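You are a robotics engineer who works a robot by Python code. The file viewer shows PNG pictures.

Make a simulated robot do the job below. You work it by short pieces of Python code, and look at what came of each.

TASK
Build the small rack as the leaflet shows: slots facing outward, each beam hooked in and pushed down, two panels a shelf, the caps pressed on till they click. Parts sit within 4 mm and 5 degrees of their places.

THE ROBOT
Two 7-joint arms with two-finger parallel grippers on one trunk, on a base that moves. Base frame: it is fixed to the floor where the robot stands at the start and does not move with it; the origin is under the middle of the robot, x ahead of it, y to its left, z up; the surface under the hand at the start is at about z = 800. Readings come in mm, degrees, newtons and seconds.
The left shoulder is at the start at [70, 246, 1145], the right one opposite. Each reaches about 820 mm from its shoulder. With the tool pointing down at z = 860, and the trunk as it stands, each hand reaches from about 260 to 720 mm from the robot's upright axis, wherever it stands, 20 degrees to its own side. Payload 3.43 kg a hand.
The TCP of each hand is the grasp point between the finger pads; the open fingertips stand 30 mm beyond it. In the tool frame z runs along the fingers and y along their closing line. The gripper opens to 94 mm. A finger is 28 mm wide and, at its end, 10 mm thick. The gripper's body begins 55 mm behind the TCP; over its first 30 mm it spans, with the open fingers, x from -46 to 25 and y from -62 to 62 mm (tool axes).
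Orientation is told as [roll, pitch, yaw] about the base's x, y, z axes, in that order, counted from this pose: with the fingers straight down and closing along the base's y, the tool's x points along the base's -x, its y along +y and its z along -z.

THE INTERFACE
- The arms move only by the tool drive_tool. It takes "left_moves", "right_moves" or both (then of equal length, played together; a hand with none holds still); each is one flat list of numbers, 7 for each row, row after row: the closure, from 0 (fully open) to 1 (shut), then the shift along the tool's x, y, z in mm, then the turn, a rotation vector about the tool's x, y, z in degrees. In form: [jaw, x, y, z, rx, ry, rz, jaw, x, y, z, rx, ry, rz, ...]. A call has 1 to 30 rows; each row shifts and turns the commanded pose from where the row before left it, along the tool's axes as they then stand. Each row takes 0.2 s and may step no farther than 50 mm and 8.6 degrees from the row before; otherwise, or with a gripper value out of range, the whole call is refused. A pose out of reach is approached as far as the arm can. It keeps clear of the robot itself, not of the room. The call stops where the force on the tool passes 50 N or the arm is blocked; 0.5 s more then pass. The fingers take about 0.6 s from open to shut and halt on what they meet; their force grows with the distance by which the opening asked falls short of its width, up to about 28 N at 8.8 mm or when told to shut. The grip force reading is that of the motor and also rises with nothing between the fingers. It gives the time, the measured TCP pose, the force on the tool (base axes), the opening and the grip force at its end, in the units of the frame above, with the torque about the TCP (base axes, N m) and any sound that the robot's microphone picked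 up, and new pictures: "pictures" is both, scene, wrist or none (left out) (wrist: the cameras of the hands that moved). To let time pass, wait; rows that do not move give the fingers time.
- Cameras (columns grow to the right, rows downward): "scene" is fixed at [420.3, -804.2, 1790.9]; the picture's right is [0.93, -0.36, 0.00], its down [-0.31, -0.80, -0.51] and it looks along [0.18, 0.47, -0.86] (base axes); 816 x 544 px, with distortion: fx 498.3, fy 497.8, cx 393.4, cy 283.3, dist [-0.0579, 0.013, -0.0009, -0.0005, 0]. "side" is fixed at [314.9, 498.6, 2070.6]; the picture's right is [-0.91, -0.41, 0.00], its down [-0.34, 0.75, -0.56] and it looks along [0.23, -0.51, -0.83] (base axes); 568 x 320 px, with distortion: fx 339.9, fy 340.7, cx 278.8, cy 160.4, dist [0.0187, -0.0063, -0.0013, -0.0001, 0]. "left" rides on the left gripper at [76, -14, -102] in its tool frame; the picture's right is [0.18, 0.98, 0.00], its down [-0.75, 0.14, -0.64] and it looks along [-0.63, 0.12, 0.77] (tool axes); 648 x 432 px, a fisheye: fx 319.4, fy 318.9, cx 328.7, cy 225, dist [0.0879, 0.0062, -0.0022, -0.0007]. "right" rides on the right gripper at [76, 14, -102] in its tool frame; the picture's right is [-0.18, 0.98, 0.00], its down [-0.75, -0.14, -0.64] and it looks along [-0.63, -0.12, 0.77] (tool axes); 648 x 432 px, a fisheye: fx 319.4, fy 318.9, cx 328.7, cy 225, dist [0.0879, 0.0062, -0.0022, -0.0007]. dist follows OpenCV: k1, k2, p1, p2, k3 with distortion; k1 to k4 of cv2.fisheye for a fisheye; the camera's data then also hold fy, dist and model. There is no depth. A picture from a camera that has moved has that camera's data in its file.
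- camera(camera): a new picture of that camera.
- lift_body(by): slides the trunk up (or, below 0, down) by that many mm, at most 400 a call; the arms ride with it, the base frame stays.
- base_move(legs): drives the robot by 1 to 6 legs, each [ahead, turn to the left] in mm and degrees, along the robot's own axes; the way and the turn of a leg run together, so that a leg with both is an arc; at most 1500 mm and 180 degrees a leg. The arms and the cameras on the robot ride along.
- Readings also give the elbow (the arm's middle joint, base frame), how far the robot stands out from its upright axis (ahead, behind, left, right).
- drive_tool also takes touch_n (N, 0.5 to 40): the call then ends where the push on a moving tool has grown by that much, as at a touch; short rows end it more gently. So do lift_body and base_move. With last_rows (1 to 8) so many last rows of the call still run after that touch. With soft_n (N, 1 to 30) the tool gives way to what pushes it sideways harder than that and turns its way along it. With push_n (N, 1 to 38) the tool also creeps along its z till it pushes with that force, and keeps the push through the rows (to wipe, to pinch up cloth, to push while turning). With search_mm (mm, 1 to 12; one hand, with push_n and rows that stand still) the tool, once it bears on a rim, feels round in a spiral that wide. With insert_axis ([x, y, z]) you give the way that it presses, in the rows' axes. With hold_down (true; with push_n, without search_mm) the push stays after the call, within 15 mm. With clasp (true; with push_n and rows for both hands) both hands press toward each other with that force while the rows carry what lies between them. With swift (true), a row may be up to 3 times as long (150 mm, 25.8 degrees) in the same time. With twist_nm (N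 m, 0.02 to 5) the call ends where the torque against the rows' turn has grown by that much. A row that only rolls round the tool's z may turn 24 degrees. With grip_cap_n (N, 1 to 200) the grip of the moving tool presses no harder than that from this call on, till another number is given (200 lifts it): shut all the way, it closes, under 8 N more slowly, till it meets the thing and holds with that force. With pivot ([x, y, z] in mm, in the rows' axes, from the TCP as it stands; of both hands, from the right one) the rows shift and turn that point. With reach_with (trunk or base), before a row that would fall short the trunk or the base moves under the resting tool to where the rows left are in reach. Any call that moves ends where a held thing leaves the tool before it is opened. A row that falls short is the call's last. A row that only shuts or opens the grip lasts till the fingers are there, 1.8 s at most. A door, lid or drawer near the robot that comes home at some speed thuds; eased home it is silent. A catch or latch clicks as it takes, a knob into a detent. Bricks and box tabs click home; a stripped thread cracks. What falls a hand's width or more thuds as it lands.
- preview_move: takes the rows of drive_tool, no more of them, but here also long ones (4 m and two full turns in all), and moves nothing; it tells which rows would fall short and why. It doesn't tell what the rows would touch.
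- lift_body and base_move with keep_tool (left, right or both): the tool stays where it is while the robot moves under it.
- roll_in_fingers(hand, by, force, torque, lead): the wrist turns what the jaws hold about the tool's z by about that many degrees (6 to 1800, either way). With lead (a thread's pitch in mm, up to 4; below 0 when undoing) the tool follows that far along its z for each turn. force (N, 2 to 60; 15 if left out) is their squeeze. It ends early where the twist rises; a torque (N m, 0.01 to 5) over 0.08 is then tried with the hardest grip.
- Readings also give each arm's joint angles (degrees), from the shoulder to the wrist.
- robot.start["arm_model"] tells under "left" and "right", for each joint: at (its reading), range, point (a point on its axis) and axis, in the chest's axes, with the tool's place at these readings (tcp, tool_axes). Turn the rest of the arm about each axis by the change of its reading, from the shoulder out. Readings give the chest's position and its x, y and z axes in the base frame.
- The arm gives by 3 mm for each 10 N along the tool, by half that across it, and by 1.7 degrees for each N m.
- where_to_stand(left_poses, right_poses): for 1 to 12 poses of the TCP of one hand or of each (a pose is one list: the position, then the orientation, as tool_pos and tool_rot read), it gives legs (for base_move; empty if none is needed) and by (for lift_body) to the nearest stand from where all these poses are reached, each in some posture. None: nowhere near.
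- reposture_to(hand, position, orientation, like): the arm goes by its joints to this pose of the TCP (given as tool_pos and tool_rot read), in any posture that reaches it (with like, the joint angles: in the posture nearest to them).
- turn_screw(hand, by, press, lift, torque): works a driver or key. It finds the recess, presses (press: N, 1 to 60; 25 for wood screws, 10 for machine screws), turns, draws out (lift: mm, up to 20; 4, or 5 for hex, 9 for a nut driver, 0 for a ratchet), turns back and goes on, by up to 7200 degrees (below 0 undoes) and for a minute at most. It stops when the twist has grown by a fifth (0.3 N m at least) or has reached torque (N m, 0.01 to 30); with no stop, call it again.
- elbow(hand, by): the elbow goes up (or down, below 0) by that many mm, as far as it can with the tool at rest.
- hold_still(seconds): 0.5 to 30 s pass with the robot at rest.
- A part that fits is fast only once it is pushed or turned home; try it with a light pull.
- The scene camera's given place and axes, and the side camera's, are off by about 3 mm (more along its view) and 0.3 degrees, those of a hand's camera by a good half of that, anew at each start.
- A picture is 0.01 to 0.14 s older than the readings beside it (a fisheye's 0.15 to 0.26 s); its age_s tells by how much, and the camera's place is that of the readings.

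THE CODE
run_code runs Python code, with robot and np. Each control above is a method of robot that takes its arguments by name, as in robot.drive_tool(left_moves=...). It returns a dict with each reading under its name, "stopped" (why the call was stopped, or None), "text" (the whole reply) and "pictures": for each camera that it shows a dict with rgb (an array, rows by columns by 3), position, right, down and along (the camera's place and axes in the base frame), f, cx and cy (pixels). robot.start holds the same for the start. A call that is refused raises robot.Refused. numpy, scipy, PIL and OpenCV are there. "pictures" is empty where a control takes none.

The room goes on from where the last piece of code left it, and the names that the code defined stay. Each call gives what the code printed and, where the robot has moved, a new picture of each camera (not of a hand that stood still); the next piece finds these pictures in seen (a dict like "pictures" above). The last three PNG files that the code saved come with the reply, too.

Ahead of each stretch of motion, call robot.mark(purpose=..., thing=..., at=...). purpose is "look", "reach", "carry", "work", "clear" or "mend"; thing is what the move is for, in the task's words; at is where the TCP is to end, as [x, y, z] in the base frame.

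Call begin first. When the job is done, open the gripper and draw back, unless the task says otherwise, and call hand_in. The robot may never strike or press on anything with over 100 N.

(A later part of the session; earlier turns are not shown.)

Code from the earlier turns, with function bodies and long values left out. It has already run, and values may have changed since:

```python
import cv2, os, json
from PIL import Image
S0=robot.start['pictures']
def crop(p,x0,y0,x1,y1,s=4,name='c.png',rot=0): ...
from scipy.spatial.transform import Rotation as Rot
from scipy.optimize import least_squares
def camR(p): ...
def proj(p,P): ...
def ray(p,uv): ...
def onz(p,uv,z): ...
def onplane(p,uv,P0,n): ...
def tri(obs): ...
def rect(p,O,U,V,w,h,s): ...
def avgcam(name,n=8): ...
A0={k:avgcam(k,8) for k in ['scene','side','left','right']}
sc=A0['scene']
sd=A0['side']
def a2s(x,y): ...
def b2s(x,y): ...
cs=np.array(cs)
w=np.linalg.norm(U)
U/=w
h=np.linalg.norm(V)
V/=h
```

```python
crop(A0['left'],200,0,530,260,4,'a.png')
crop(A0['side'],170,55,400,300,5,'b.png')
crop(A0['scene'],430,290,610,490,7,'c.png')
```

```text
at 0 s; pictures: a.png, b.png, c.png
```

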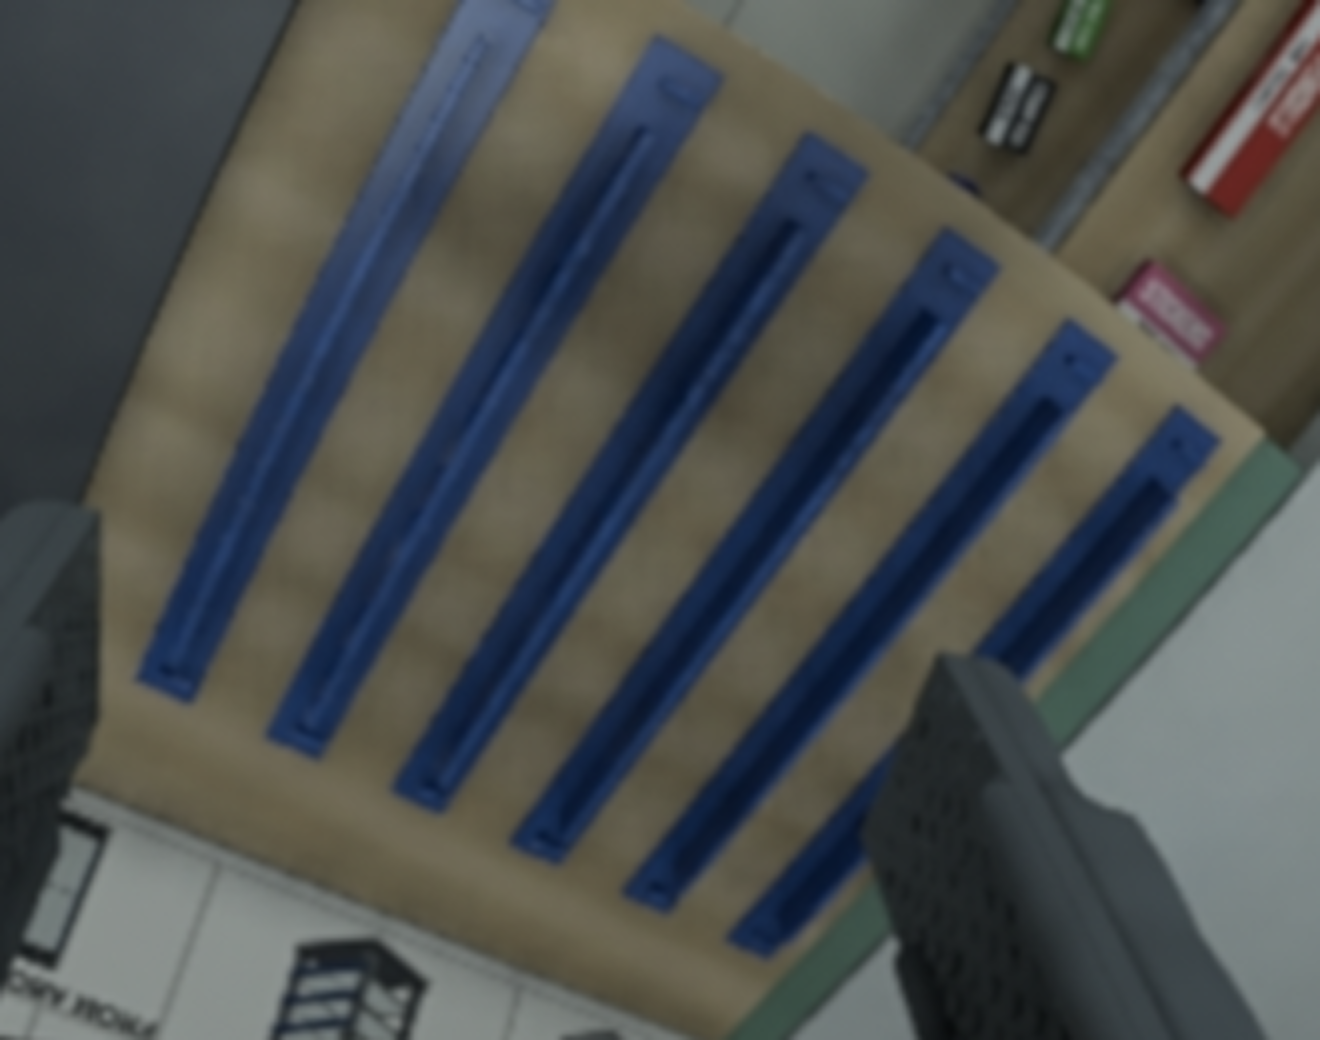

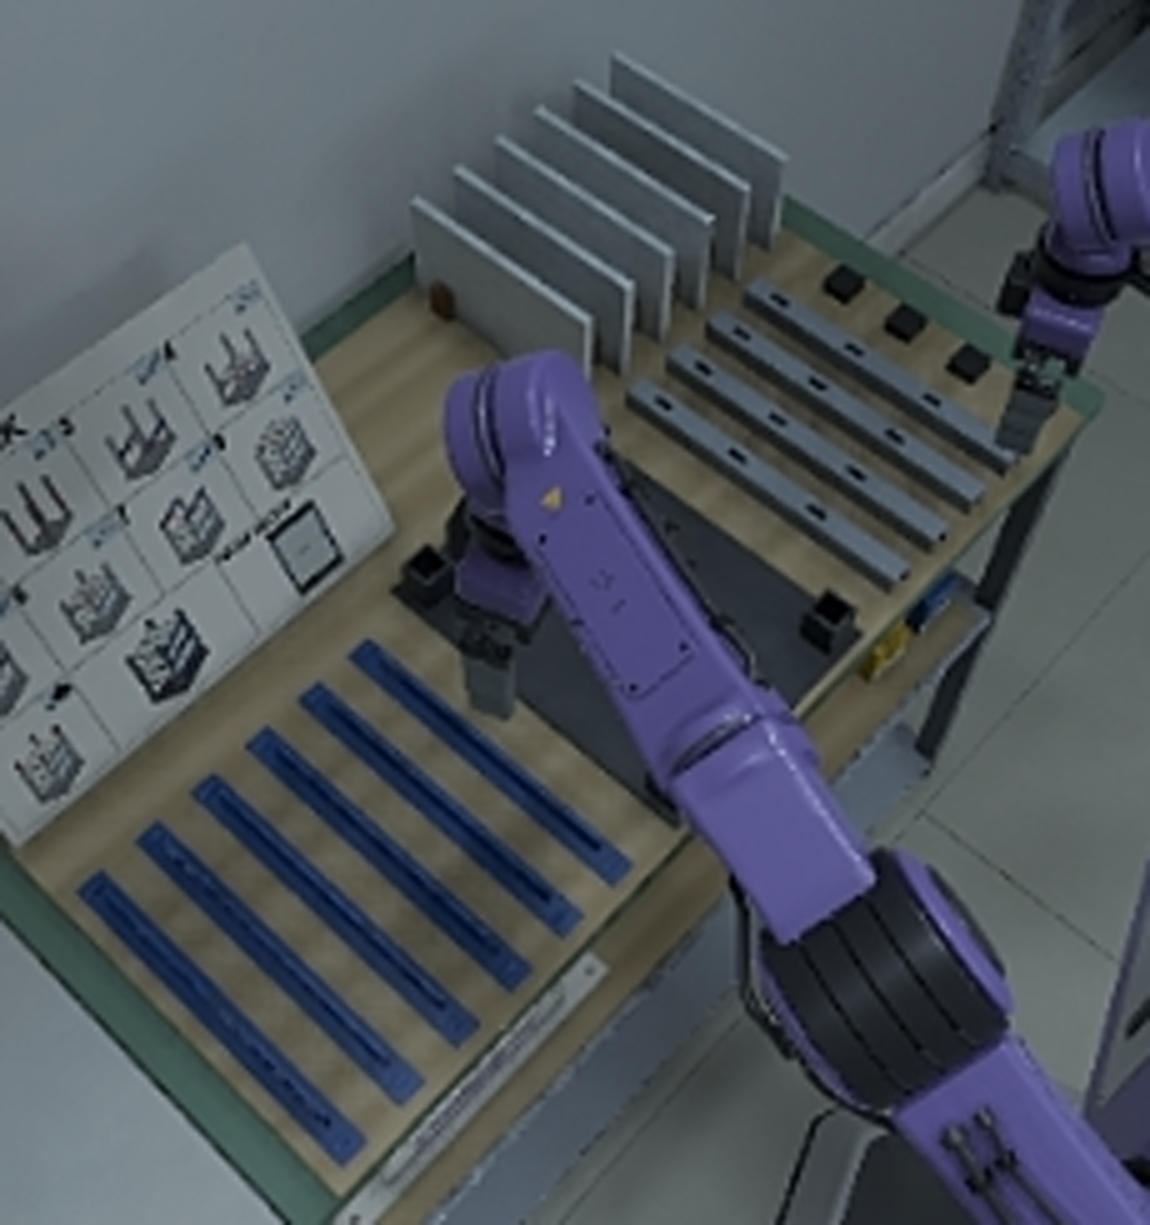

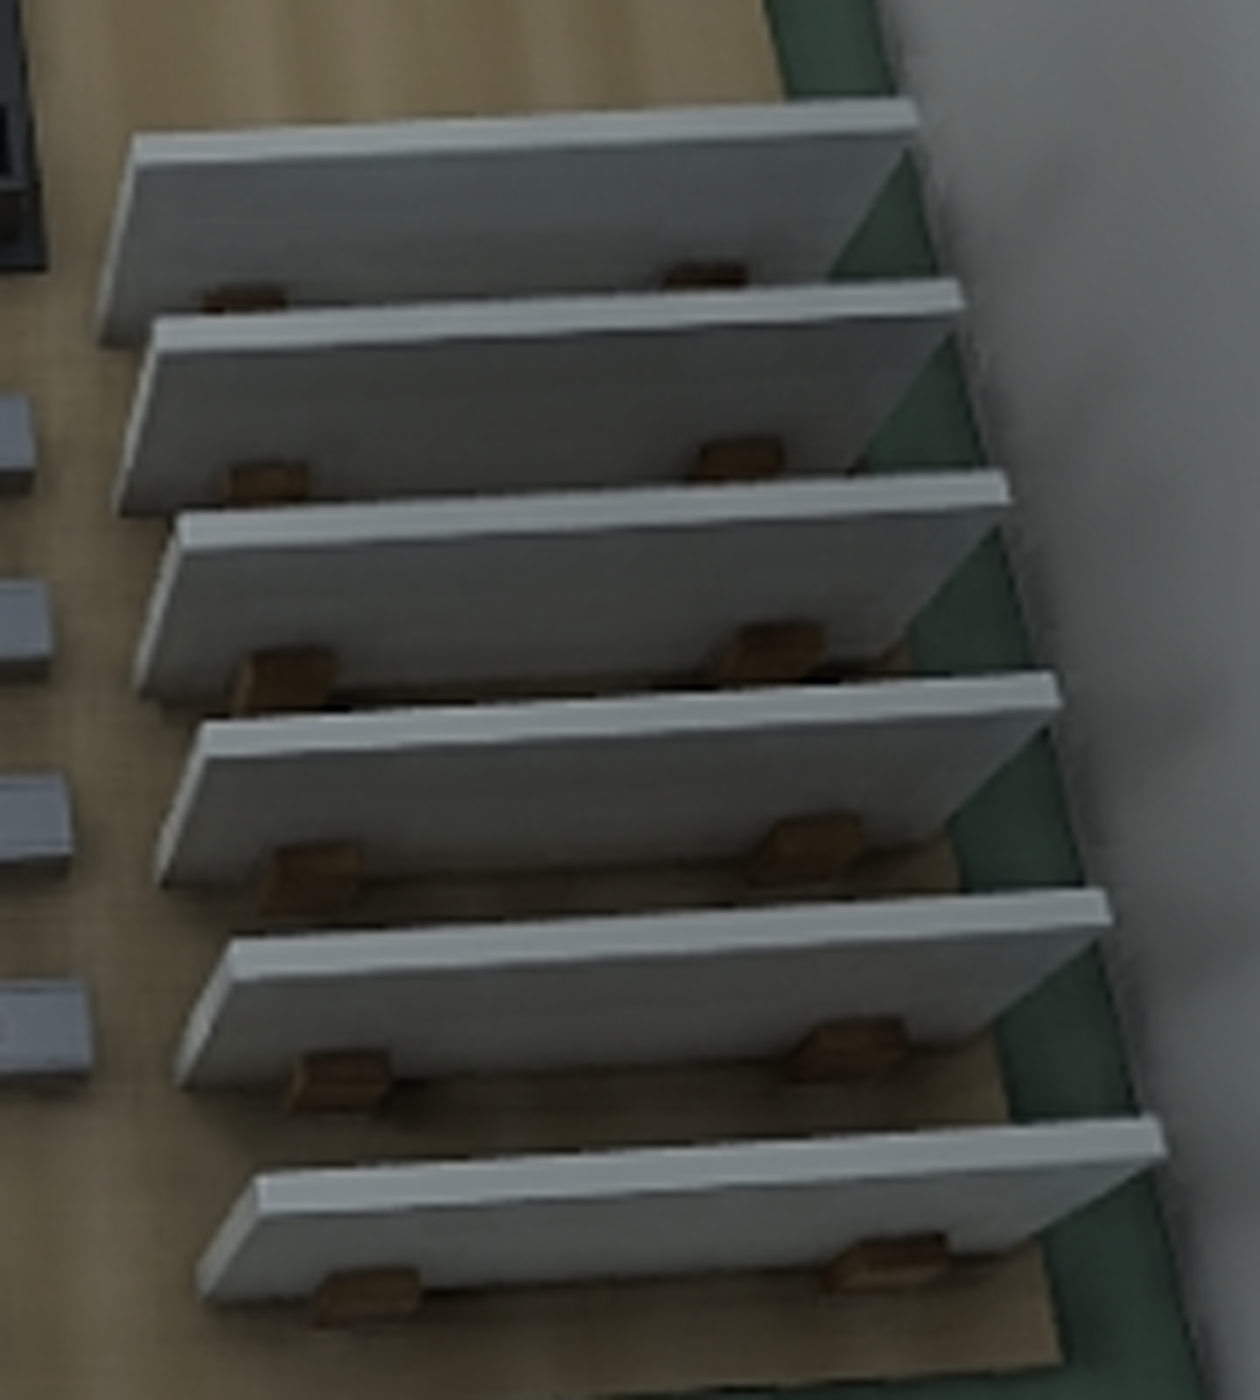

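```python
def cp(x0,y0,s): return lambda x,y:(x0+(x+.5)/s-.5,y0+(y+.5)/s-.5)
sA=cp(275,220,8); sB=cp(290,120,10); rC=cp(130,70,3); lA=cp(200,0,4); dB=cp(170,55,5); sC=cp(430,290,7)
rr=A0['right'];ll=A0['left']
pts={
'plateNR':[(sc,sA(76,922)),(rr,rC(866,94)),(sd,dB(862,633))],
'plateFL':[(sc,sA(1215,120)),(sd,dB(390,592))],
'b2 near R':[(sc,sB(51,886)),(ll,lA(657,34)),(sd,dB(583,915))],
'b2 near L':[(sc,sB(55,803)),(ll,lA(723,76)),(sd,dB(564,938))],
'b2 far R':[(sc,sB(1256,833)),(ll,lA(266,738)),(sd,dB(318,679))],
'b2 far L':[(sc,sB(1248,752)),(ll,lA(320,760)),(sd,dB(297,699))],
'b1 far R':[(sc,sB(1272,1016)),(ll,lA(136,679)),(sd,dB(366,637))],
'b5 near R':[(sc,sB(86,376)),(ll,lA(1071,319)),(sd,dB(425,1084))],
'b5 far R':[(sc,sB(1208,334)),(ll,lA(623,891)),(sd,dB(157,820))],
'p1 top near':[(sc,sC(134,134)),(sd,dB(586,322))],
'p1 top far':[(sc,sC(913,98)),(sd,dB(411,203))],
'p6 top near':[(sc,sC(258,1178)),(sd,dB(783,161))],
'p6 top far':[(sc,sC(1156,1116)),(sd,dB(611,57))],
}
for k,o in pts.items():
    X,e=tri(o);print(k,X.round(1),e)
for n,uv in [('NR',sA(76,922)),('FR',sA(1296,870)),('FL',sA(1215,120))]:
    print(n,onz(sc,uv,802).round(1))
```

```text
plateNR [ 370.  -302.8  807.2] [array([ 3.2, -0.7]), array([ 1.5, -0.4]), array([1.6, 0.3])]
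plateFL [ 760.7 -168.9  808.8] [array([ 2. , -1.2]), array([1.1, 0.7])]
b2 near R [486.2  28.8 805.1] [array([ 2.7, -0.7]), array([1.8, 1.4]), array([2.1, 0.4])]
b2 near L [493.6  52.6 806.8] [array([ 2.4, -0.5]), array([2. , 0.7]), array([1.7, 0.3])]
b2 far R [775.1 -68.8 810. ] [array([ 2.8, -1.3]), array([ 1.9, -0.5]), array([1.7, 0.2])]
b2 far L [782.3 -44.7 810.6] [array([ 2.5, -1. ]), array([ 2.2, -0.2]), array([1.6, 0.1])]
b1 far R [ 756.7 -123.6  809.1] [array([ 2.9, -1.2]), array([2.7, 0. ]), array([1.9, 0.1])]
b5 near R [542.1 197.1 804.3] [array([ 2.3, -0.6]), array([1. , 0.2]), array([1.7, 0.6])]
b5 far R [831.3  98.2 807.6] [array([ 2.7, -1.1]), array([ 1.6, -0.2]), array([1.8, 0.5])]
p1 top near [ 688.9 -426.7  930.2] [array([ 2.3, -1.3]), array([1. , 0.6])]
p1 top far [ 899.  -495.8  926.8] [array([ 1.8, -1. ]), array([0.7, 0.5])]
p6 top near [ 600.3 -694.   925.3] [array([ 2.5, -1.3]), array([0.9, 0.4])]
p6 top far [ 810.  -763.4  923.6] [array([ 1.8, -0.9]), array([0.5, 0.4])]
NR [ 362.8 -299.2  802. ]
FR [ 677.8 -405.6  802. ]
FL [ 757.1 -165.8  802. ]
at 0 s; pictures: none, as the robot has not moved
```

```python
psi=np.radians(-18.6)
EX=np.array([np.cos(psi),np.sin(psi),0]);EY=np.array([-np.sin(psi),np.cos(psi),0]);EZ=np.array([0,0,1.])
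TO=np.array([563.,-235.,0]);TR=np.stack([EX,EY,EZ],1)
def W(p): return np.asarray(p,float)@TR.T+TO
def T(p): return (np.asarray(p,float)-TO)@TR
def top(p,x0,x1,y0,y1,z,s=3,grid=50,gain=1.3):
    # picture: X to the right, Y up
    im=rect(p,W([x0,y1,z]),EX,-EY,x1-x0,y1-y0,s)
    im=np.clip(im.astype(float)*gain,0,255).astype(np.uint8)
    if grid:
        for x in range(int(np.ceil(x0/grid))*grid,int(x1),grid):
            cv2.line(im,(int((x-x0)*s),0),(int((x-x0)*s),10),(255,255,0),1);cv2.putText(im,str(x),(int((x-x0)*s)+2,22),0,.45,(255,255,0),1)
        for y in range(int(np.ceil(y0/grid))*grid,int(y1),grid):
            cv2.line(im,(0,int((y1-y)*s)),(10,int((y1-y)*s)),(255,255,0),1);cv2.putText(im,str(y),(12,int((y1-y)*s)+4),0,.45,(255,255,0),1)
    return im
def save(im,n): Image.fromarray(im).save(n)
save(top(sc,-200,470,-520,520,803,1.4),'a.png')
def cropim(p,x0,y0,x1,y1,s,gain=1.5):
    return np.clip(cv2.resize(p['rgb'][y0:y1,x0:x1],None,fx=s,fy=s,interpolation=cv2.INTER_CUBIC).astype(float)*gain,0,255).astype(np.uint8)
save(cropim(rr,570,140,648,200,16,2),'b.png')
save(cropim(rr,145,70,395,190,6),'c.png')
```

```text
at 0 s; pictures: a.png, b.png, c.png
```

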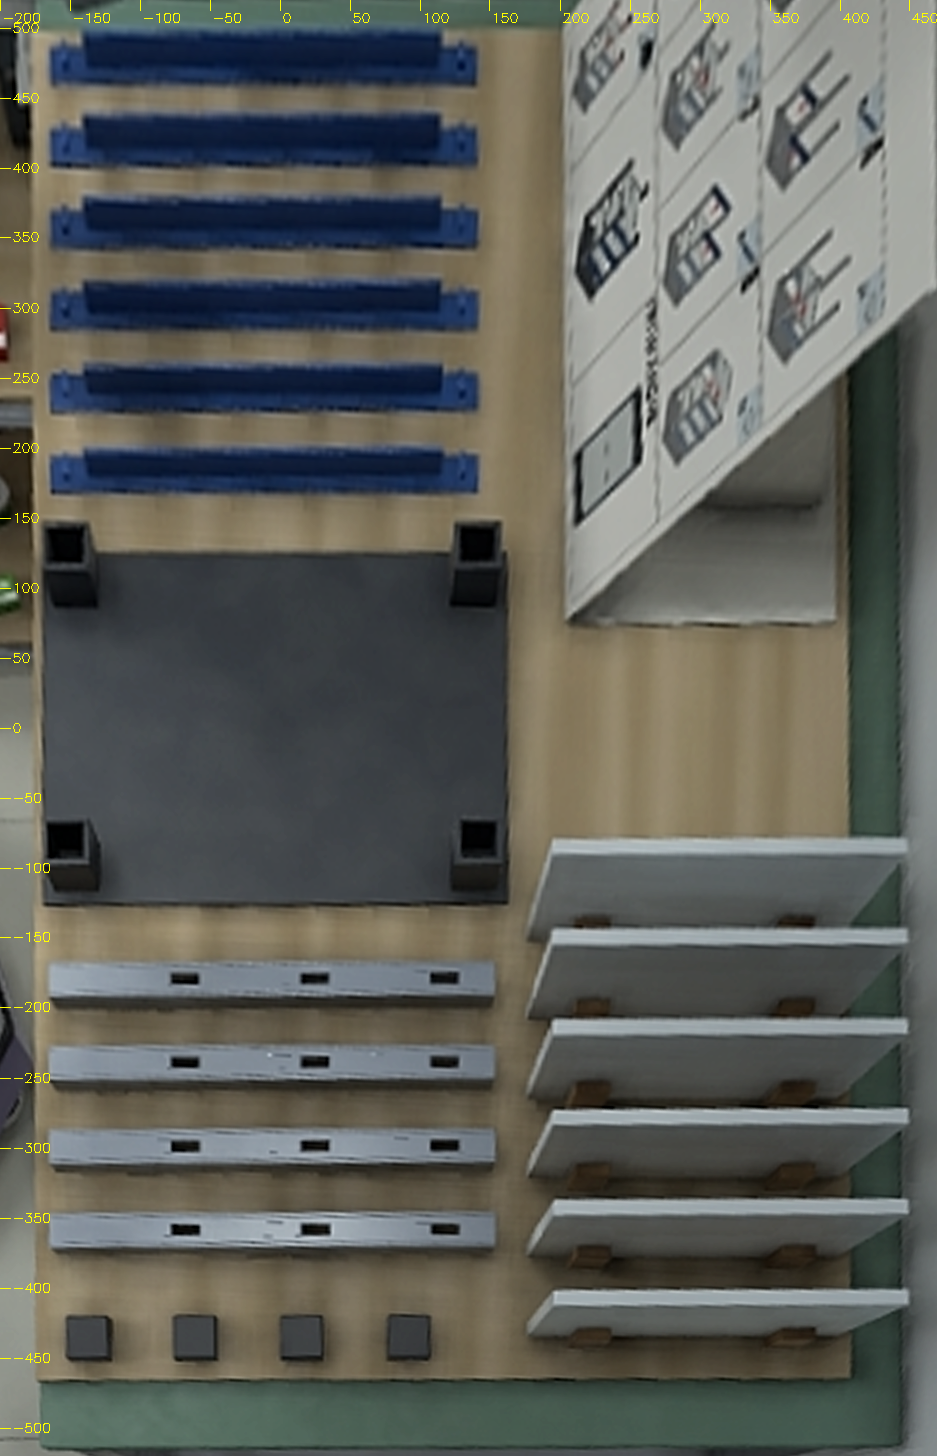

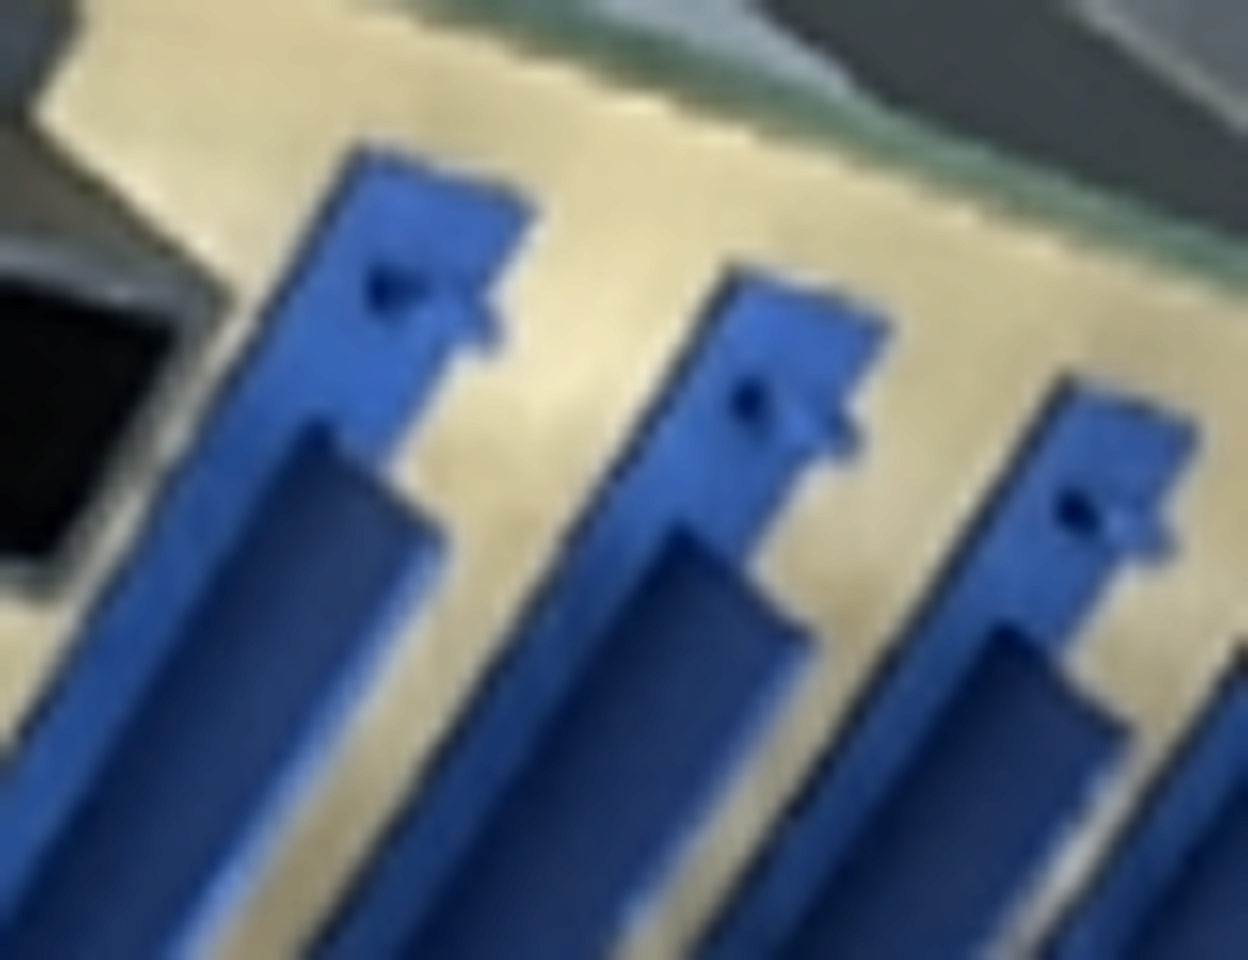

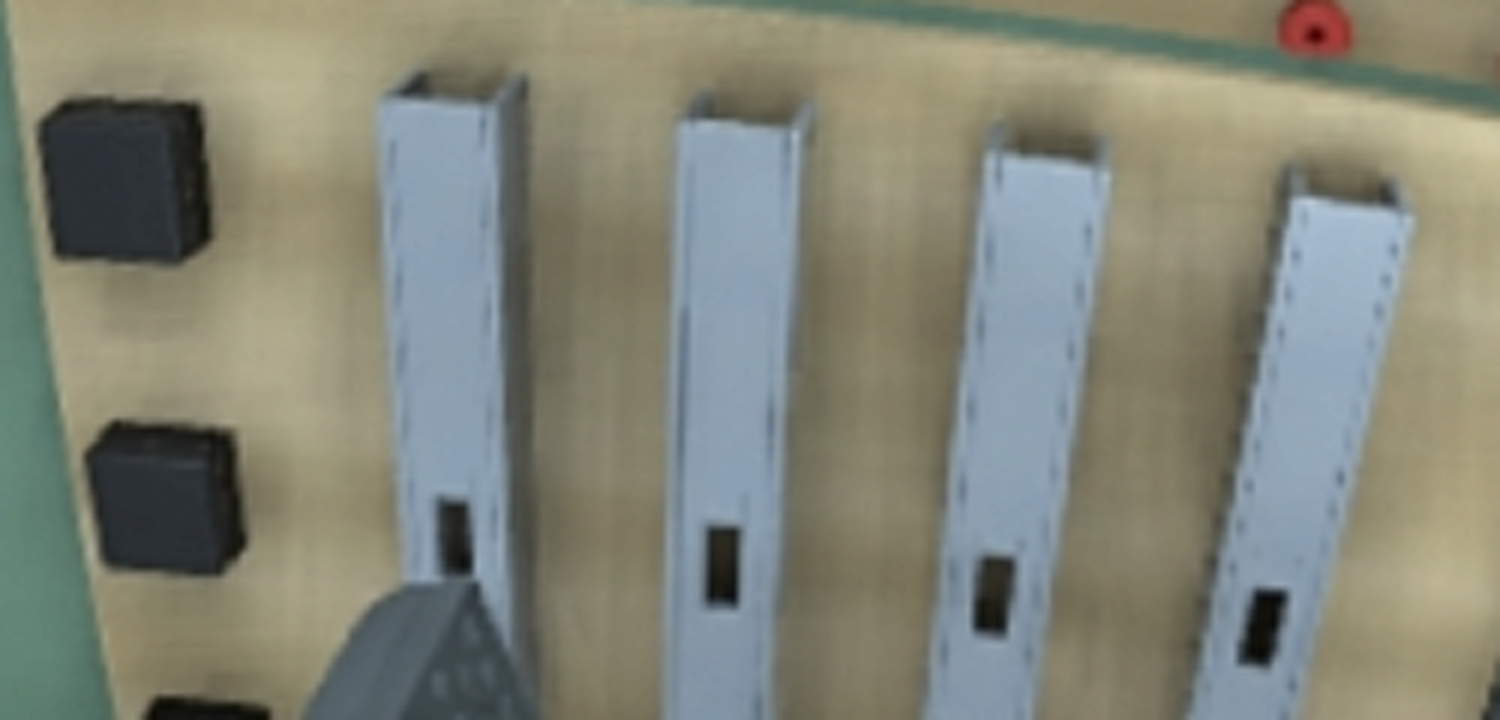

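```python
from scipy.ndimage import map_coordinates, gaussian_filter
def box(lo,hi,R=np.eye(3),t=np.zeros(3),tag=''): return dict(lo=np.array(lo,float),hi=np.array(hi,float),R=np.array(R,float),t=np.array(t,float),tag=tag)
def Rz(d): return Rot.from_euler('z',d,degrees=True).as_matrix()
def Rx(d): return Rot.from_euler('x',d,degrees=True).as_matrix()
def Ry(d): return Rot.from_euler('y',d,degrees=True).as_matrix()
EDG=[(a,i,j) for a in range(3) for i in (0,1) for j in (0,1)]
def edgept(b,e,s):
    a,i,j=e;o=[k for k in range(3) if k!=a];s=np.atleast_1d(s)
    P=np.zeros((len(s),3));P[:,a]=b['lo'][a]+s*(b['hi'][a]-b['lo'][a])
    P[:,o[0]]=(b['lo'],b['hi'])[i][o[0]];P[:,o[1]]=(b['lo'],b['hi'])[j][o[1]]
    return P@b['R'].T+b['t']
def hidden(P,C,boxes,eps=0.15):
    h=np.zeros(len(P),bool)
    for b in boxes:
        if b.get('ghost'): continue
        o=(C-b['t'])@b['R'];d=(P-b['t'])@b['R']-o
        d=np.where(np.abs(d)<1e-9,1e-9,d)
        t1=(b['lo']+eps-o)/d;t2=(b['hi']-eps-o)/d
        tn=np.minimum(t1,t2).max(1);tf=np.maximum(t1,t2).min(1)
        h|=(tn<tf)&(tn<1)&(tf>0)
    return h
def draw(p,boxes,x0=0,y0=0,x1=None,y1=None,s=2,gain=1.4,col=(255,255,0),step=1.5):
    H,Wd=p['rgb'].shape[:2];x1=x1 or Wd;y1=y1 or H
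    im=cropim(p,x0,y0,x1,y1,s,gain).copy()
    for b in boxes:
        for e in EDG:
            L=b['hi'][e[0]]-b['lo'][e[0]]
            P=edgept(b,e,np.linspace(0,1,max(3,int(L/step))))
            P=P[~hidden(P,p['position'],boxes)]
            P=P[(P-p['position'])@p['along']>5]
            if len(P)==0: continue
            for u,v in proj(p,P):
                x=int(round((u-x0+.5)*s-.5));y=int(round((v-y0+.5)*s-.5))
                if 0<=x<im.shape[1] and 0<=y<im.shape[0]: im[y,x]=col
    return im
def adj(p,d):
    q=dict(p);R=camR(p).T  # columns: camera axes in base
    q['position']=p['position']+R@d[:3]
    R2=R@Rot.from_rotvec(np.radians(d[3:])).as_matrix()
    q['right'],q['down'],q['along']=R2.T
    return q
# point-based fit first
P0=dict(cx=0,cy=0,yaw=0,z0=801,pl=332,pw=252,pt=4,sx=141,sy=100,so=32,si=24,sh=42,
 ux=-165,uy=-186,up=60,ul=312,uw=22,ud=20,s1=94,sp=91,
 bx=-12,by=182,bp=59,bl=304,bw=26,bt=3,fl=254,fh=24,fy=1,
 qx=178,qy=-150,qp=56,ql=221,qh=125,qt=10,cpx=-136,cpy=-438,cpp=75,cw=30,ch=16)
c5=cp(145,70,6);b16=cp(570,140,16);cc=cp(265,110,3)
OBS=[]
def ob(c,uv,f): OBS.append((c,np.array(uv),f))
def pl(sx,sy,top=1): return lambda m:[m['cx']+sx*m['pl']/2,m['cy']+sy*m['pw']/2,m['z0']+top*m['pt']]
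def so(sx,sy,ax,ay,top=1,k='so'): return lambda m:[m['cx']+sx*m['sx']+ax*m[k]/2,m['cy']+sy*m['sy']+ay*m[k]/2,m['z0']+(m['sh'] if top else m['pt'])]
ob('scene',sA(76,926),pl(-1,-1,0));ob('scene',sA(1296,872),pl(1,-1,0));ob('scene',sA(1215,120),pl(1,1))
ob('right',rC(866,93),pl(-1,-1,0));ob('right',rC(1333,209),pl(-1,1,.5));ob('side',dB(862,633),pl(-1,-1,.5));ob('side',dB(390,592),pl(1,1,.5));ob('side',dB(676,826),pl(-1,1,0))
for a,uv in [((-1,1,-1,1),(128,107)),((-1,1,1,1),(237,104)),((-1,1,-1,1-2),(121,200)),((-1,1,1,-1),(231,196)),((-1,1,-1,-1,0),(141,271)),((-1,1,1,-1,0),(249,268)),
  ((1,1,-1,1),(1089,68)),((1,1,1,1),(1198,65)),((1,1,-1,-1),(1094,156)),((1,1,1,-1),(1205,152)),((1,1,-1,-1,0),(1090,232)),((1,1,1,-1,0),(1200,228)),
  ((-1,-1,1,1),(206,718)),((-1,-1,-1,-1),(81,828)),((-1,-1,1,-1),(202,824)),((-1,-1,-1,-1,0),(106,891)),((-1,-1,1,-1,0),(225,885)),
  ((1,-1,-1,-1),(1148,780)),((1,-1,1,-1),(1270,775)),((1,-1,-1,-1,0),(1141,843)),((1,-1,1,-1,0),(1260,838))]:
    ob('scene',sA(*uv),so(*a))
for a,uv in [((-1,1,-1,1),(142,117)),((-1,1,1,1),(224,114)),((-1,1,-1,-1),(137,187)),((-1,1,1,-1),(219,184)),((1,1,-1,1),(1102,78)),((1,1,1,1),(1186,74)),((1,1,-1,-1),(1106,143)),((1,1,1,-1),(1190,139)),((-1,-1,-1,1),(99,732)),((-1,-1,1,1),(191,728)),((-1,-1,-1,-1),(96,813)),((-1,-1,1,-1),(188,809)),((1,-1,-1,1),(1156,683)),((1,-1,1,1),(1246,679)),((1,-1,1,-1),(1252,763))]:
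    ob('scene',sA(*uv),so(*a,k='si'))
ob('right',rC(1242,266),so(-1,1,1,-1,0));ob('right',rC(1274,209),so(-1,1,-1,-1,0));ob('right',rC(1363,264),so(-1,1,-1,1));ob('right',rC(1332,323),so(-1,1,1,1));ob('right',rC(882,122),so(-1,-1,-1,-1,0))
def up(i,e,sy,top=1): return lambda m:[m['ux']+e*m['ul'],m['uy']-i*m['up']+sy*m['uw']/2,m['z0']+top*m['ud']]
def sl(i,k): return lambda m:[m['ux']+m['s1']+k*m['sp'],m['uy']-i*m['up'],m['z0']+m['ud']]
for i,uv in enumerate([[(676,313),(640,471),(614,595)],[(541,297),(522,458),(507,586)],[(406,283),(402,446),(401,574)]]):
    for k in range(3): ob('right',rC(*uv[k]),sl(i,k))
for i,uv in enumerate([[(197,738),(328,732.5),(458,726)],[(196,820),(330.5,813),(464,807)],[(195,905),(333,898),(471,891)],[(194,995),(337,988),(479,981)]]):
    for k in range(3): ob('scene',cc(*uv[k]),sl(i,k))
for i,uv in enumerate([[(815,512),(738,455),(664,402)],[(855,472),(778,418),(703,368)],[(895,436),(818,383),(743,332)],[(932,399),(855,348),(781,300)]]):
    for k in range(3): ob('side',dB(*uv[k]),sl(i,k))
for i,(a,b) in enumerate([((1290,196),(1415,213)),((986,149),(1111,163)),((680,119),(806,128)),((380,98),(498,105))]):
    ob('right',c5(*a),up(i,0,-1));ob('right',c5(*b),up(i,0,1))
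ob('right',c5(420,68),up(3,0,-1,0));ob('right',c5(528,73),up(3,0,1,0));ob('right',c5(1286,165),up(0,0,-1,0));ob('right',c5(816,100),up(2,0,1,0))
ob('right',rC(381,614),up(2,1,-1));ob('right',rC(422,618),up(2,1,1))
for i,(a,b) in enumerate([((60,731),(506,710)),((55,812),(515,789)),((50,895),(523,872)),((45,987),(531,961))]):
    ob('scene',cc(*a),up(i,0,1));ob('scene',cc(*b),up(i,1,1))
def bm(i,sx,sy,top=1): return lambda m:[m['bx']+sx*m['bl']/2,m['by']+i*m['bp']+sy*m['bw']/2,m['z0']+top*m['bt']]
def fg(i,sx,top=1,sy=-1): return lambda m:[m['bx']+sx*m['fl']/2,m['by']+i*m['bp']+m['fy']+sy*1.5,m['z0']+(m['fh'] if top else m['bt'])]
for i,(a,b) in enumerate([((39,1070),(1272,1018)),((51,888),(1256,833)),((63,710),(1240,661)),((75,542),(1224,496)),((86,380),(1208,335)),((98,228),(1193,187))]):
    ob('scene',sB(*a),bm(i,-1,-1,0));ob('scene',sB(*b),bm(i,1,-1,0))
for i,(a,b) in enumerate([((136,966),(1164,926)),((148,779),(1147,742)),((158,605),(1130,568)),((167,437),(1117,401)),((176,281),(1104,246)),((184,128),(1094,95))]):
    ob('scene',sB(*a),fg(i,-1));ob('scene',sB(*b),fg(i,1))
ob('scene',sB(145,1025),fg(0,-1,0));ob('scene',sB(165,666),fg(2,-1,0));ob('scene',sB(1130,628),fg(2,1,0))
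for i,q in enumerate([[None,None,(136,679),(192,703)],[(657,34),(723,76),(266,738),(320,760)],[(809,131),(869,173),(391,790),(444,814)],[(947,227),(1001,267),(511,844),(561,865)],[(1071,319),(1118,356),(623,891),(668,914)],[(1177,406),(1222,440),(727,939),(769,959)]]):
    for (sx,sy),uv in zip([(-1,-1),(-1,1),(1,-1),(1,1)],q):
        if uv: ob('left',lA(*uv),bm(i,sx,sy,.5))
ob('right',b16(358,142),bm(0,-1,-1,.5));ob('right',b16(540,205),bm(0,-1,1));ob('right',b16(730,262),bm(1,-1,-1,.5));ob('right',b16(895,320),bm(1,-1,1))
ob('right',b16(318,420),fg(0,-1,0));ob('right',b16(440,535),fg(0,-1));ob('right',b16(682,522),fg(1,-1,0));ob('right',b16(810,636),fg(1,-1))
def pn(i,e,sy,top=1): return lambda m:[m['qx']+e*m['ql'],m['qy']-i*m['qp']+sy*m['qt']/2,m['z0']+top*m['qh']]
for i,(a,b,c,d,e) in enumerate([((134,134),(135,164),(913,98),(919,127),(98,345)),((155,319),(157,351),(958,279),(965,307),(114,516)),((179,513),(181,548),(1005,469),(1011,502),(134,698)),((202,723),(205,758),(1054,673),(1062,707),(155,886)),((231,941),(234,980),(1103,887),(1113,923),(177,1089)),((258,1178),(262,1216),(1156,1116),(1166,1155),(200,1303))]):
    ob('scene',sC(*a),pn(i,0,1));ob('scene',sC(*b),pn(i,0,-1));ob('scene',sC(*c),pn(i,1,1));ob('scene',sC(*d),pn(i,1,-1));ob('scene',sC(*e),pn(i,0,-1,0))
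ob('side',dB(586,322),pn(0,0,1));ob('side',dB(411,203),pn(0,1,1));ob('side',dB(783,161),pn(5,0,1));ob('side',dB(611,57),pn(5,1,1))
def cap(i,ax,ay,top=1): return lambda m:[m['cpx']+i*m['cpp']+ax*m['cw']/2,m['cpy']+ay*m['cw']/2,m['z0']+top*m['ch']]
ob('right',c5(39,120),cap(0,-1,-1));ob('right',c5(55,259),cap(0,1,-1));ob('right',c5(180,264),cap(0,1,1));ob('right',c5(201,101),cap(0,-1,1,0));ob('right',c5(214,240),cap(0,1,1,0));ob('right',c5(87,452),cap(1,-1,-1));ob('right',c5(105,569),cap(1,1,-1));ob('right',c5(218,576),cap(1,1,1));ob('right',c5(233,428),cap(1,-1,1,0))
for i,uv in enumerate([(80,1122),(203,1116),(325,1110),(447,1104)]): ob('scene',cc(*uv),cap(i,0,0))
for i,uv in [(3,(845,282)),(2,(906,320)),(1,(970,360))]: ob('side',dB(*uv),cap(i,0,0))
keys=list(P0);CN=['scene','side','left','right']
def unpack(x):
    m={k:P0[k]+x[i] for i,k in enumerate(keys)};d={c:x[len(keys)+6*i:len(keys)+6*i+6] for i,c in enumerate(CN)};return m,d
def res(x):
    m,d=unpack(x);cams={c:adj(A0[c],d[c]) for c in CN};r=[]
    for c,uv,f in OBS: r+=list((proj(cams[c],W(Rz(m['yaw'])@np.array(f(m))))-uv)/.35)
    for c in CN:
        k=1 if c in('scene','side') else .55
        r+=list(d[c]/np.array([2*k,2*k,4*k,.25*k,.25*k,.25*k]))
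    r.append((m['z0']-800)/5);r+=list(x[:len(keys)]/100)
    return np.array(r)
so_=least_squares(res,np.zeros(len(keys)+24),loss='soft_l1')
M,D=unpack(so_.x);cov=np.linalg.inv(so_.jac.T@so_.jac)
print({k:(round(M[k],1),round(cov[i,i]**.5,1)) for i,k in enumerate(keys)});print({c:D[c].round(2) for c in CN})
r=res(so_.x)[:2*len(OBS)].reshape(-1,2)*.35;print(np.sqrt((r**2).mean()),[(i,OBS[i][0],r[i].round(1)) for i in range(len(OBS)) if abs(r[i]).max()>.8])
```

```text
{'cx': (np.float64(1.8), np.float64(1.6)), 'cy': (np.float64(-3.6), np.float64(1.1)), 'yaw': (np.float64(-0.0), np.float64(0.1)), 'z0': (np.float64(810.0), np.float64(2.3)), 'pl': (np.float64(328.1), np.float64(1.2)), 'pw': (np.float64(247.4), np.float64(1.2)), 'pt': (np.float64(6.2), np.float64(1.0)), 'sx': (np.float64(139.7), np.float64(0.4)), 'sy': (np.float64(100.3), np.float64(0.3)), 'so': (np.float64(31.7), np.float64(0.3)), 'si': (np.float64(24.1), np.float64(0.4)), 'sh': (np.float64(44.6), np.float64(0.8)), 'ux': (np.float64(-154.8), np.float64(1.4)), 'uy': (np.float64(-189.2), np.float64(1.0)), 'up': (np.float64(57.8), np.float64(0.2)), 'ul': (np.float64(308.9), np.float64(1.0)), 'uw': (np.float64(22.9), np.float64(0.3)), 'ud': (np.float64(22.4), np.float64(0.6)), 's1': (np.float64(94.8), np.float64(0.4)), 'sp': (np.float64(89.7), np.float64(0.3)), 'bx': (np.float64(-5.3), np.float64(1.6)), 'by': (np.float64(177.3), np.float64(1.4)), 'bp': (np.float64(58.1), np.float64(0.2)), 'bl': (np.float64(303.4), np.float64(1.0)), 'bw': (np.float64(24.9), np.float64(0.3)), 'bt': (np.float64(3.0), np.float64(0.8)), 'fl': (np.float64(248.6), np.float64(0.9)), 'fh': (np.float64(24.5), np.float64(0.9)), 'fy': (np.float64(0.6), np.float64(0.7)), 'qx': (np.float64(179.3), np.float64(1.9)), 'qy': (np.float64(-147.9),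 np.float64(1.1)), 'qp': (np.float64(56.2), np.float64(0.2)), 'ql': (np.float64(220.7), np.float64(0.8)), 'qh': (np.float64(122.0), np.float64(1.1)), 'qt': (np.float64(9.2), np.float64(0.3)), 'cpx': (np.float64(-130.0), np.float64(1.5)), 'cpy': (np.float64(-434.8), np.float64(1.5)), 'cpp': (np.float64(74.8), np.float64(0.3)), 'cw': (np.float64(29.3), np.float64(0.4)), 'ch': (np.float64(15.3), np.float64(0.8))}
{'scene': array([1.25, 0.47, 0.6 , 0.14, 0.18, 0.14]), 'side': array([ 0.9 ,  0.45, -1.73,  0.07,  0.26, -0.24]), 'left': array([ 0.23, -0.72,  2.53,  0.07,  0.06,  0.09]), 'right': array([ 0.01,  0.68, -1.21,  0.1 ,  0.02,  0.16])}
0.2532126493458376 [(44, 'right', array([-0.3,  1. ])), (45, 'right', array([-1.2,  0.8])), (85, 'right', array([-0.2,  0.8])), (87, 'right', array([-0.8,  0.6])), (92, 'right', array([-0.3, -1. ])), (102, 'scene', array([-0. , -1.1])), (197, 'right', array([ 0.9, -0.1])), (202, 'right', array([0.9, 0.3]))]
at 0 s; pictures: none, as the robot has not moved
```

```python
TO=W([M['cx'],M['cy'],0]); print(TO)
for k in ['ux','bx','qx','cpx']: M[k]-=M['cx']
for k in ['uy','by','qy','cpy']: M[k]-=M['cy']
M['cx']=M['cy']=0
print({k:round(float(v),1) for k,v in M.items()})
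R0=np.diag([-1.,1,-1])
def rpy2R(r): return Rot.from_euler('xyz',r,degrees=True).as_matrix()@R0
def R2rpy(R): return Rot.from_matrix(R@R0.T).as_euler('xyz',degrees=True)
ST=dict(robot.start)
def pose(h,st=None):
    st=st or ST; return np.array(st[h+'_tool_pos'],float),rpy2R(st[h+'_tool_rot'])
def TRz(z,x):
    # tool orientation from z and x directions given in table frame -> base
    z=np.array(z,float);z/=np.linalg.norm(z);x=np.array(x,float);x-=z*(x@z);x/=np.linalg.norm(x)
    return TR@np.stack([x,np.cross(z,x),z],1)
def row(p,R,p2,R2,j): return [j]+list(R.T@(p2-p))+list(Rot.from_matrix(R.T@R2).as_rotvec(degrees=True))
def prev(h,wps,j=0):
    p,R=pose(h);rows=[]
    for p2,R2 in wps: rows+=row(p,R,p2,R2,j);p,R=p2,R2
    return robot.preview_move(**{h+'_moves':[float(v) for v in rows]})
r=prev('right',[(W([0,-186,900]),TRz([0,0,-1],[-1,0,0])),(W([0,-186,842]),TRz([0,0,-1],[-1,0,0])),(W([0,-186,1000]),TRz([0,0,-1],[-1,0,0])),(W([140,-120,1060]),TRz([0,1,0],[0,0,-1]))])
print(r)
AM=robot.start['arm_model']
class Arm:
    def __init__(s,h):
        a=AM[h];s.h=h;s.q0=np.array(a['at']);s.rng=np.array(a['range']);s.pt=np.array(a['point']);s.ax=np.array(a['axis']);s.ax/=np.linalg.norm(s.ax,axis=1)[:,None]
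        s.tcp=np.array(a['tcp']);s.R=np.array(a['tool_axes']).T
        s.K=[np.array([[0,-w[2],w[1]],[w[2],0,-w[0]],[-w[1],w[0],0]]) for w in s.ax];s.K2=[k@k for k in s.K]
    def fk(s,q):
        R=np.eye(3);t=np.zeros(3);P=[];A=[];d=np.radians(np.asarray(q)-s.q0)
        for i in range(7):
            P.append(R@s.pt[i]+t);A.append(R@s.ax[i])
            Ri=np.eye(3)+np.sin(d[i])*s.K[i]+(1-np.cos(d[i]))*s.K2[i]
            t=t+R@(s.pt[i]-Ri@s.pt[i]);R=R@Ri
        return R@s.tcp+t,R@s.R,np.array(P),np.array(A)
ARM={h:Arm(h) for h in('left','right')}
for h in ARM:
    p,R,P,A=ARM[h].fk(np.zeros(7));print(h,p.round(0),R.round(2),P.round(0),A.round(2),sep='\n')
```

```text
[ 563.55280888 -238.98514928    0.        ]
{'cx': 0.0, 'cy': 0.0, 'yaw': -0.0, 'z0': 810.0, 'pl': 328.1, 'pw': 247.4, 'pt': 6.2, 'sx': 139.7, 'sy': 100.3, 'so': 31.7, 'si': 24.1, 'sh': 44.6, 'ux': -156.6, 'uy': -185.6, 'up': 57.8, 'ul': 308.9, 'uw': 22.9, 'ud': 22.4, 's1': 94.8, 'sp': 89.7, 'bx': -7.1, 'by': 180.9, 'bp': 58.1, 'bl': 303.4, 'bw': 24.9, 'bt': 3.0, 'fl': 248.6, 'fh': 24.5, 'fy': 0.6, 'qx': 177.5, 'qy': -144.3, 'qp': 56.2, 'ql': 220.7, 'qh': 122.0, 'qt': 9.2, 'cpx': -131.8, 'cpy': -431.2, 'cpp': 74.8, 'cw': 29.3, 'ch': 15.3}
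{'stopped': None, 'text': 'every row is in reach', 'every row is in reach': '', 'pictures': {}}
left
[  70.  246. -814.]
[[-1.  0.  0.]
 [ 0.  1. -0.]
 [-0. -0. -1.]]
[[  70.  177.    0.]
 [  70.  246.   -0.]
 [  70.  247.  -87.]
 [  40.  246. -290.]
 [  70.  246. -397.]
 [  70.  246. -624.]
 [  70.  246. -679.]]
[[ 0.   -1.    0.  ]
 [ 1.   -0.    0.  ]
 [-0.    0.    1.  ]
 [-0.    1.   -0.  ]
 [-0.    0.    1.  ]
 [-0.   -0.87  0.5 ]
 [-0.    0.    1.  ]]
right
[  70. -246. -814.]
[[-1.  0.  0.]
 [ 0.  1. -0.]
 [-0. -0. -1.]]
[[  70. -177.    0.]
 [  70. -246.    0.]
 [  70. -246.  -87.]
 [  40. -246. -290.]
 [  70. -246. -397.]
 [  70. -246. -624.]
 [  70. -246. -679.]]
[[ 0.   -1.    0.  ]
 [-1.   -0.   -0.  ]
 [ 0.   -0.   -1.  ]
 [-0.    1.   -0.  ]
 [ 0.   -0.   -1.  ]
 [ 0.   -0.87 -0.5 ]
 [ 0.   -0.   -1.  ]]
at 0 s; pictures: scene, side
```

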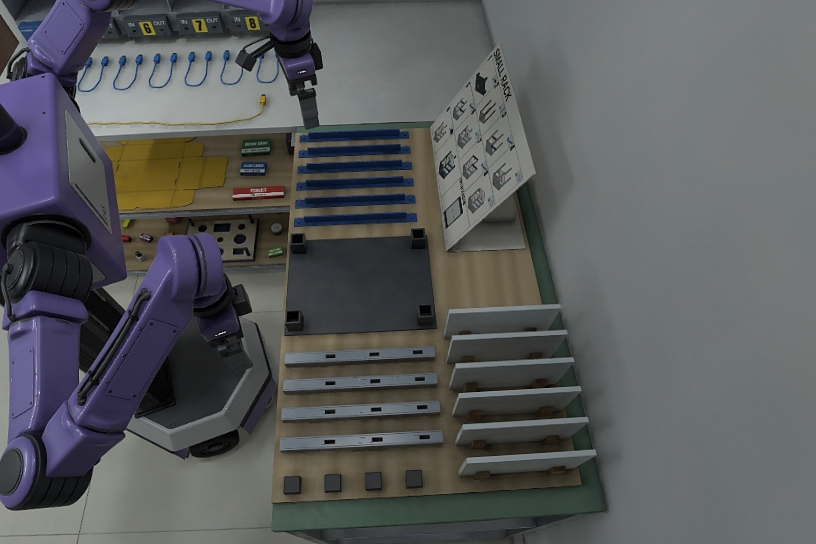

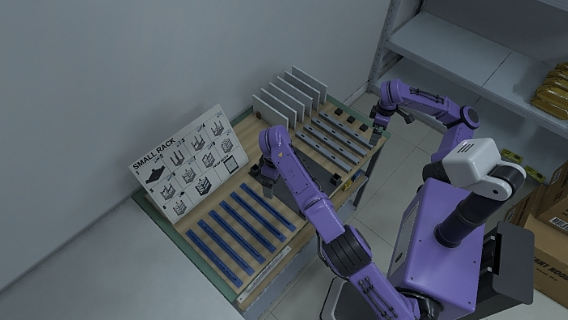

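```python
SC=adj(sc,D['scene']);SD=adj(sd,D['side'])
save(cropim(sc,0,180,290,520,4),'a.png');save(cropim(sc,200,0,350,140,7),'b.png');save(cropim(sd,240,60,568,320,4),'c.png')
for uv in [(276,385),(258,325),(240,428),(170,452),(130,428)]:
    print(uv,[onz(SC,uv,z)[:2].round(0) for z in (150,250,300)])
```

```text
(276, 385) [array([ 256., -136.]), array([ 266., -177.]), array([ 272., -197.])]
(258, 325) [array([254., 109.]), array([264.,  54.]), array([269.,  26.])]
(240, 428) [array([ 107., -237.]), array([ 126., -271.]), array([ 135., -288.])]
(170, 452) [array([-125., -231.]), array([ -91., -266.]), array([ -75., -284.])]
(130, 428) [array([-238., -105.]), array([-198., -148.]), array([-178., -169.])]
at 0 s; pictures: a.png, b.png, c.png
```

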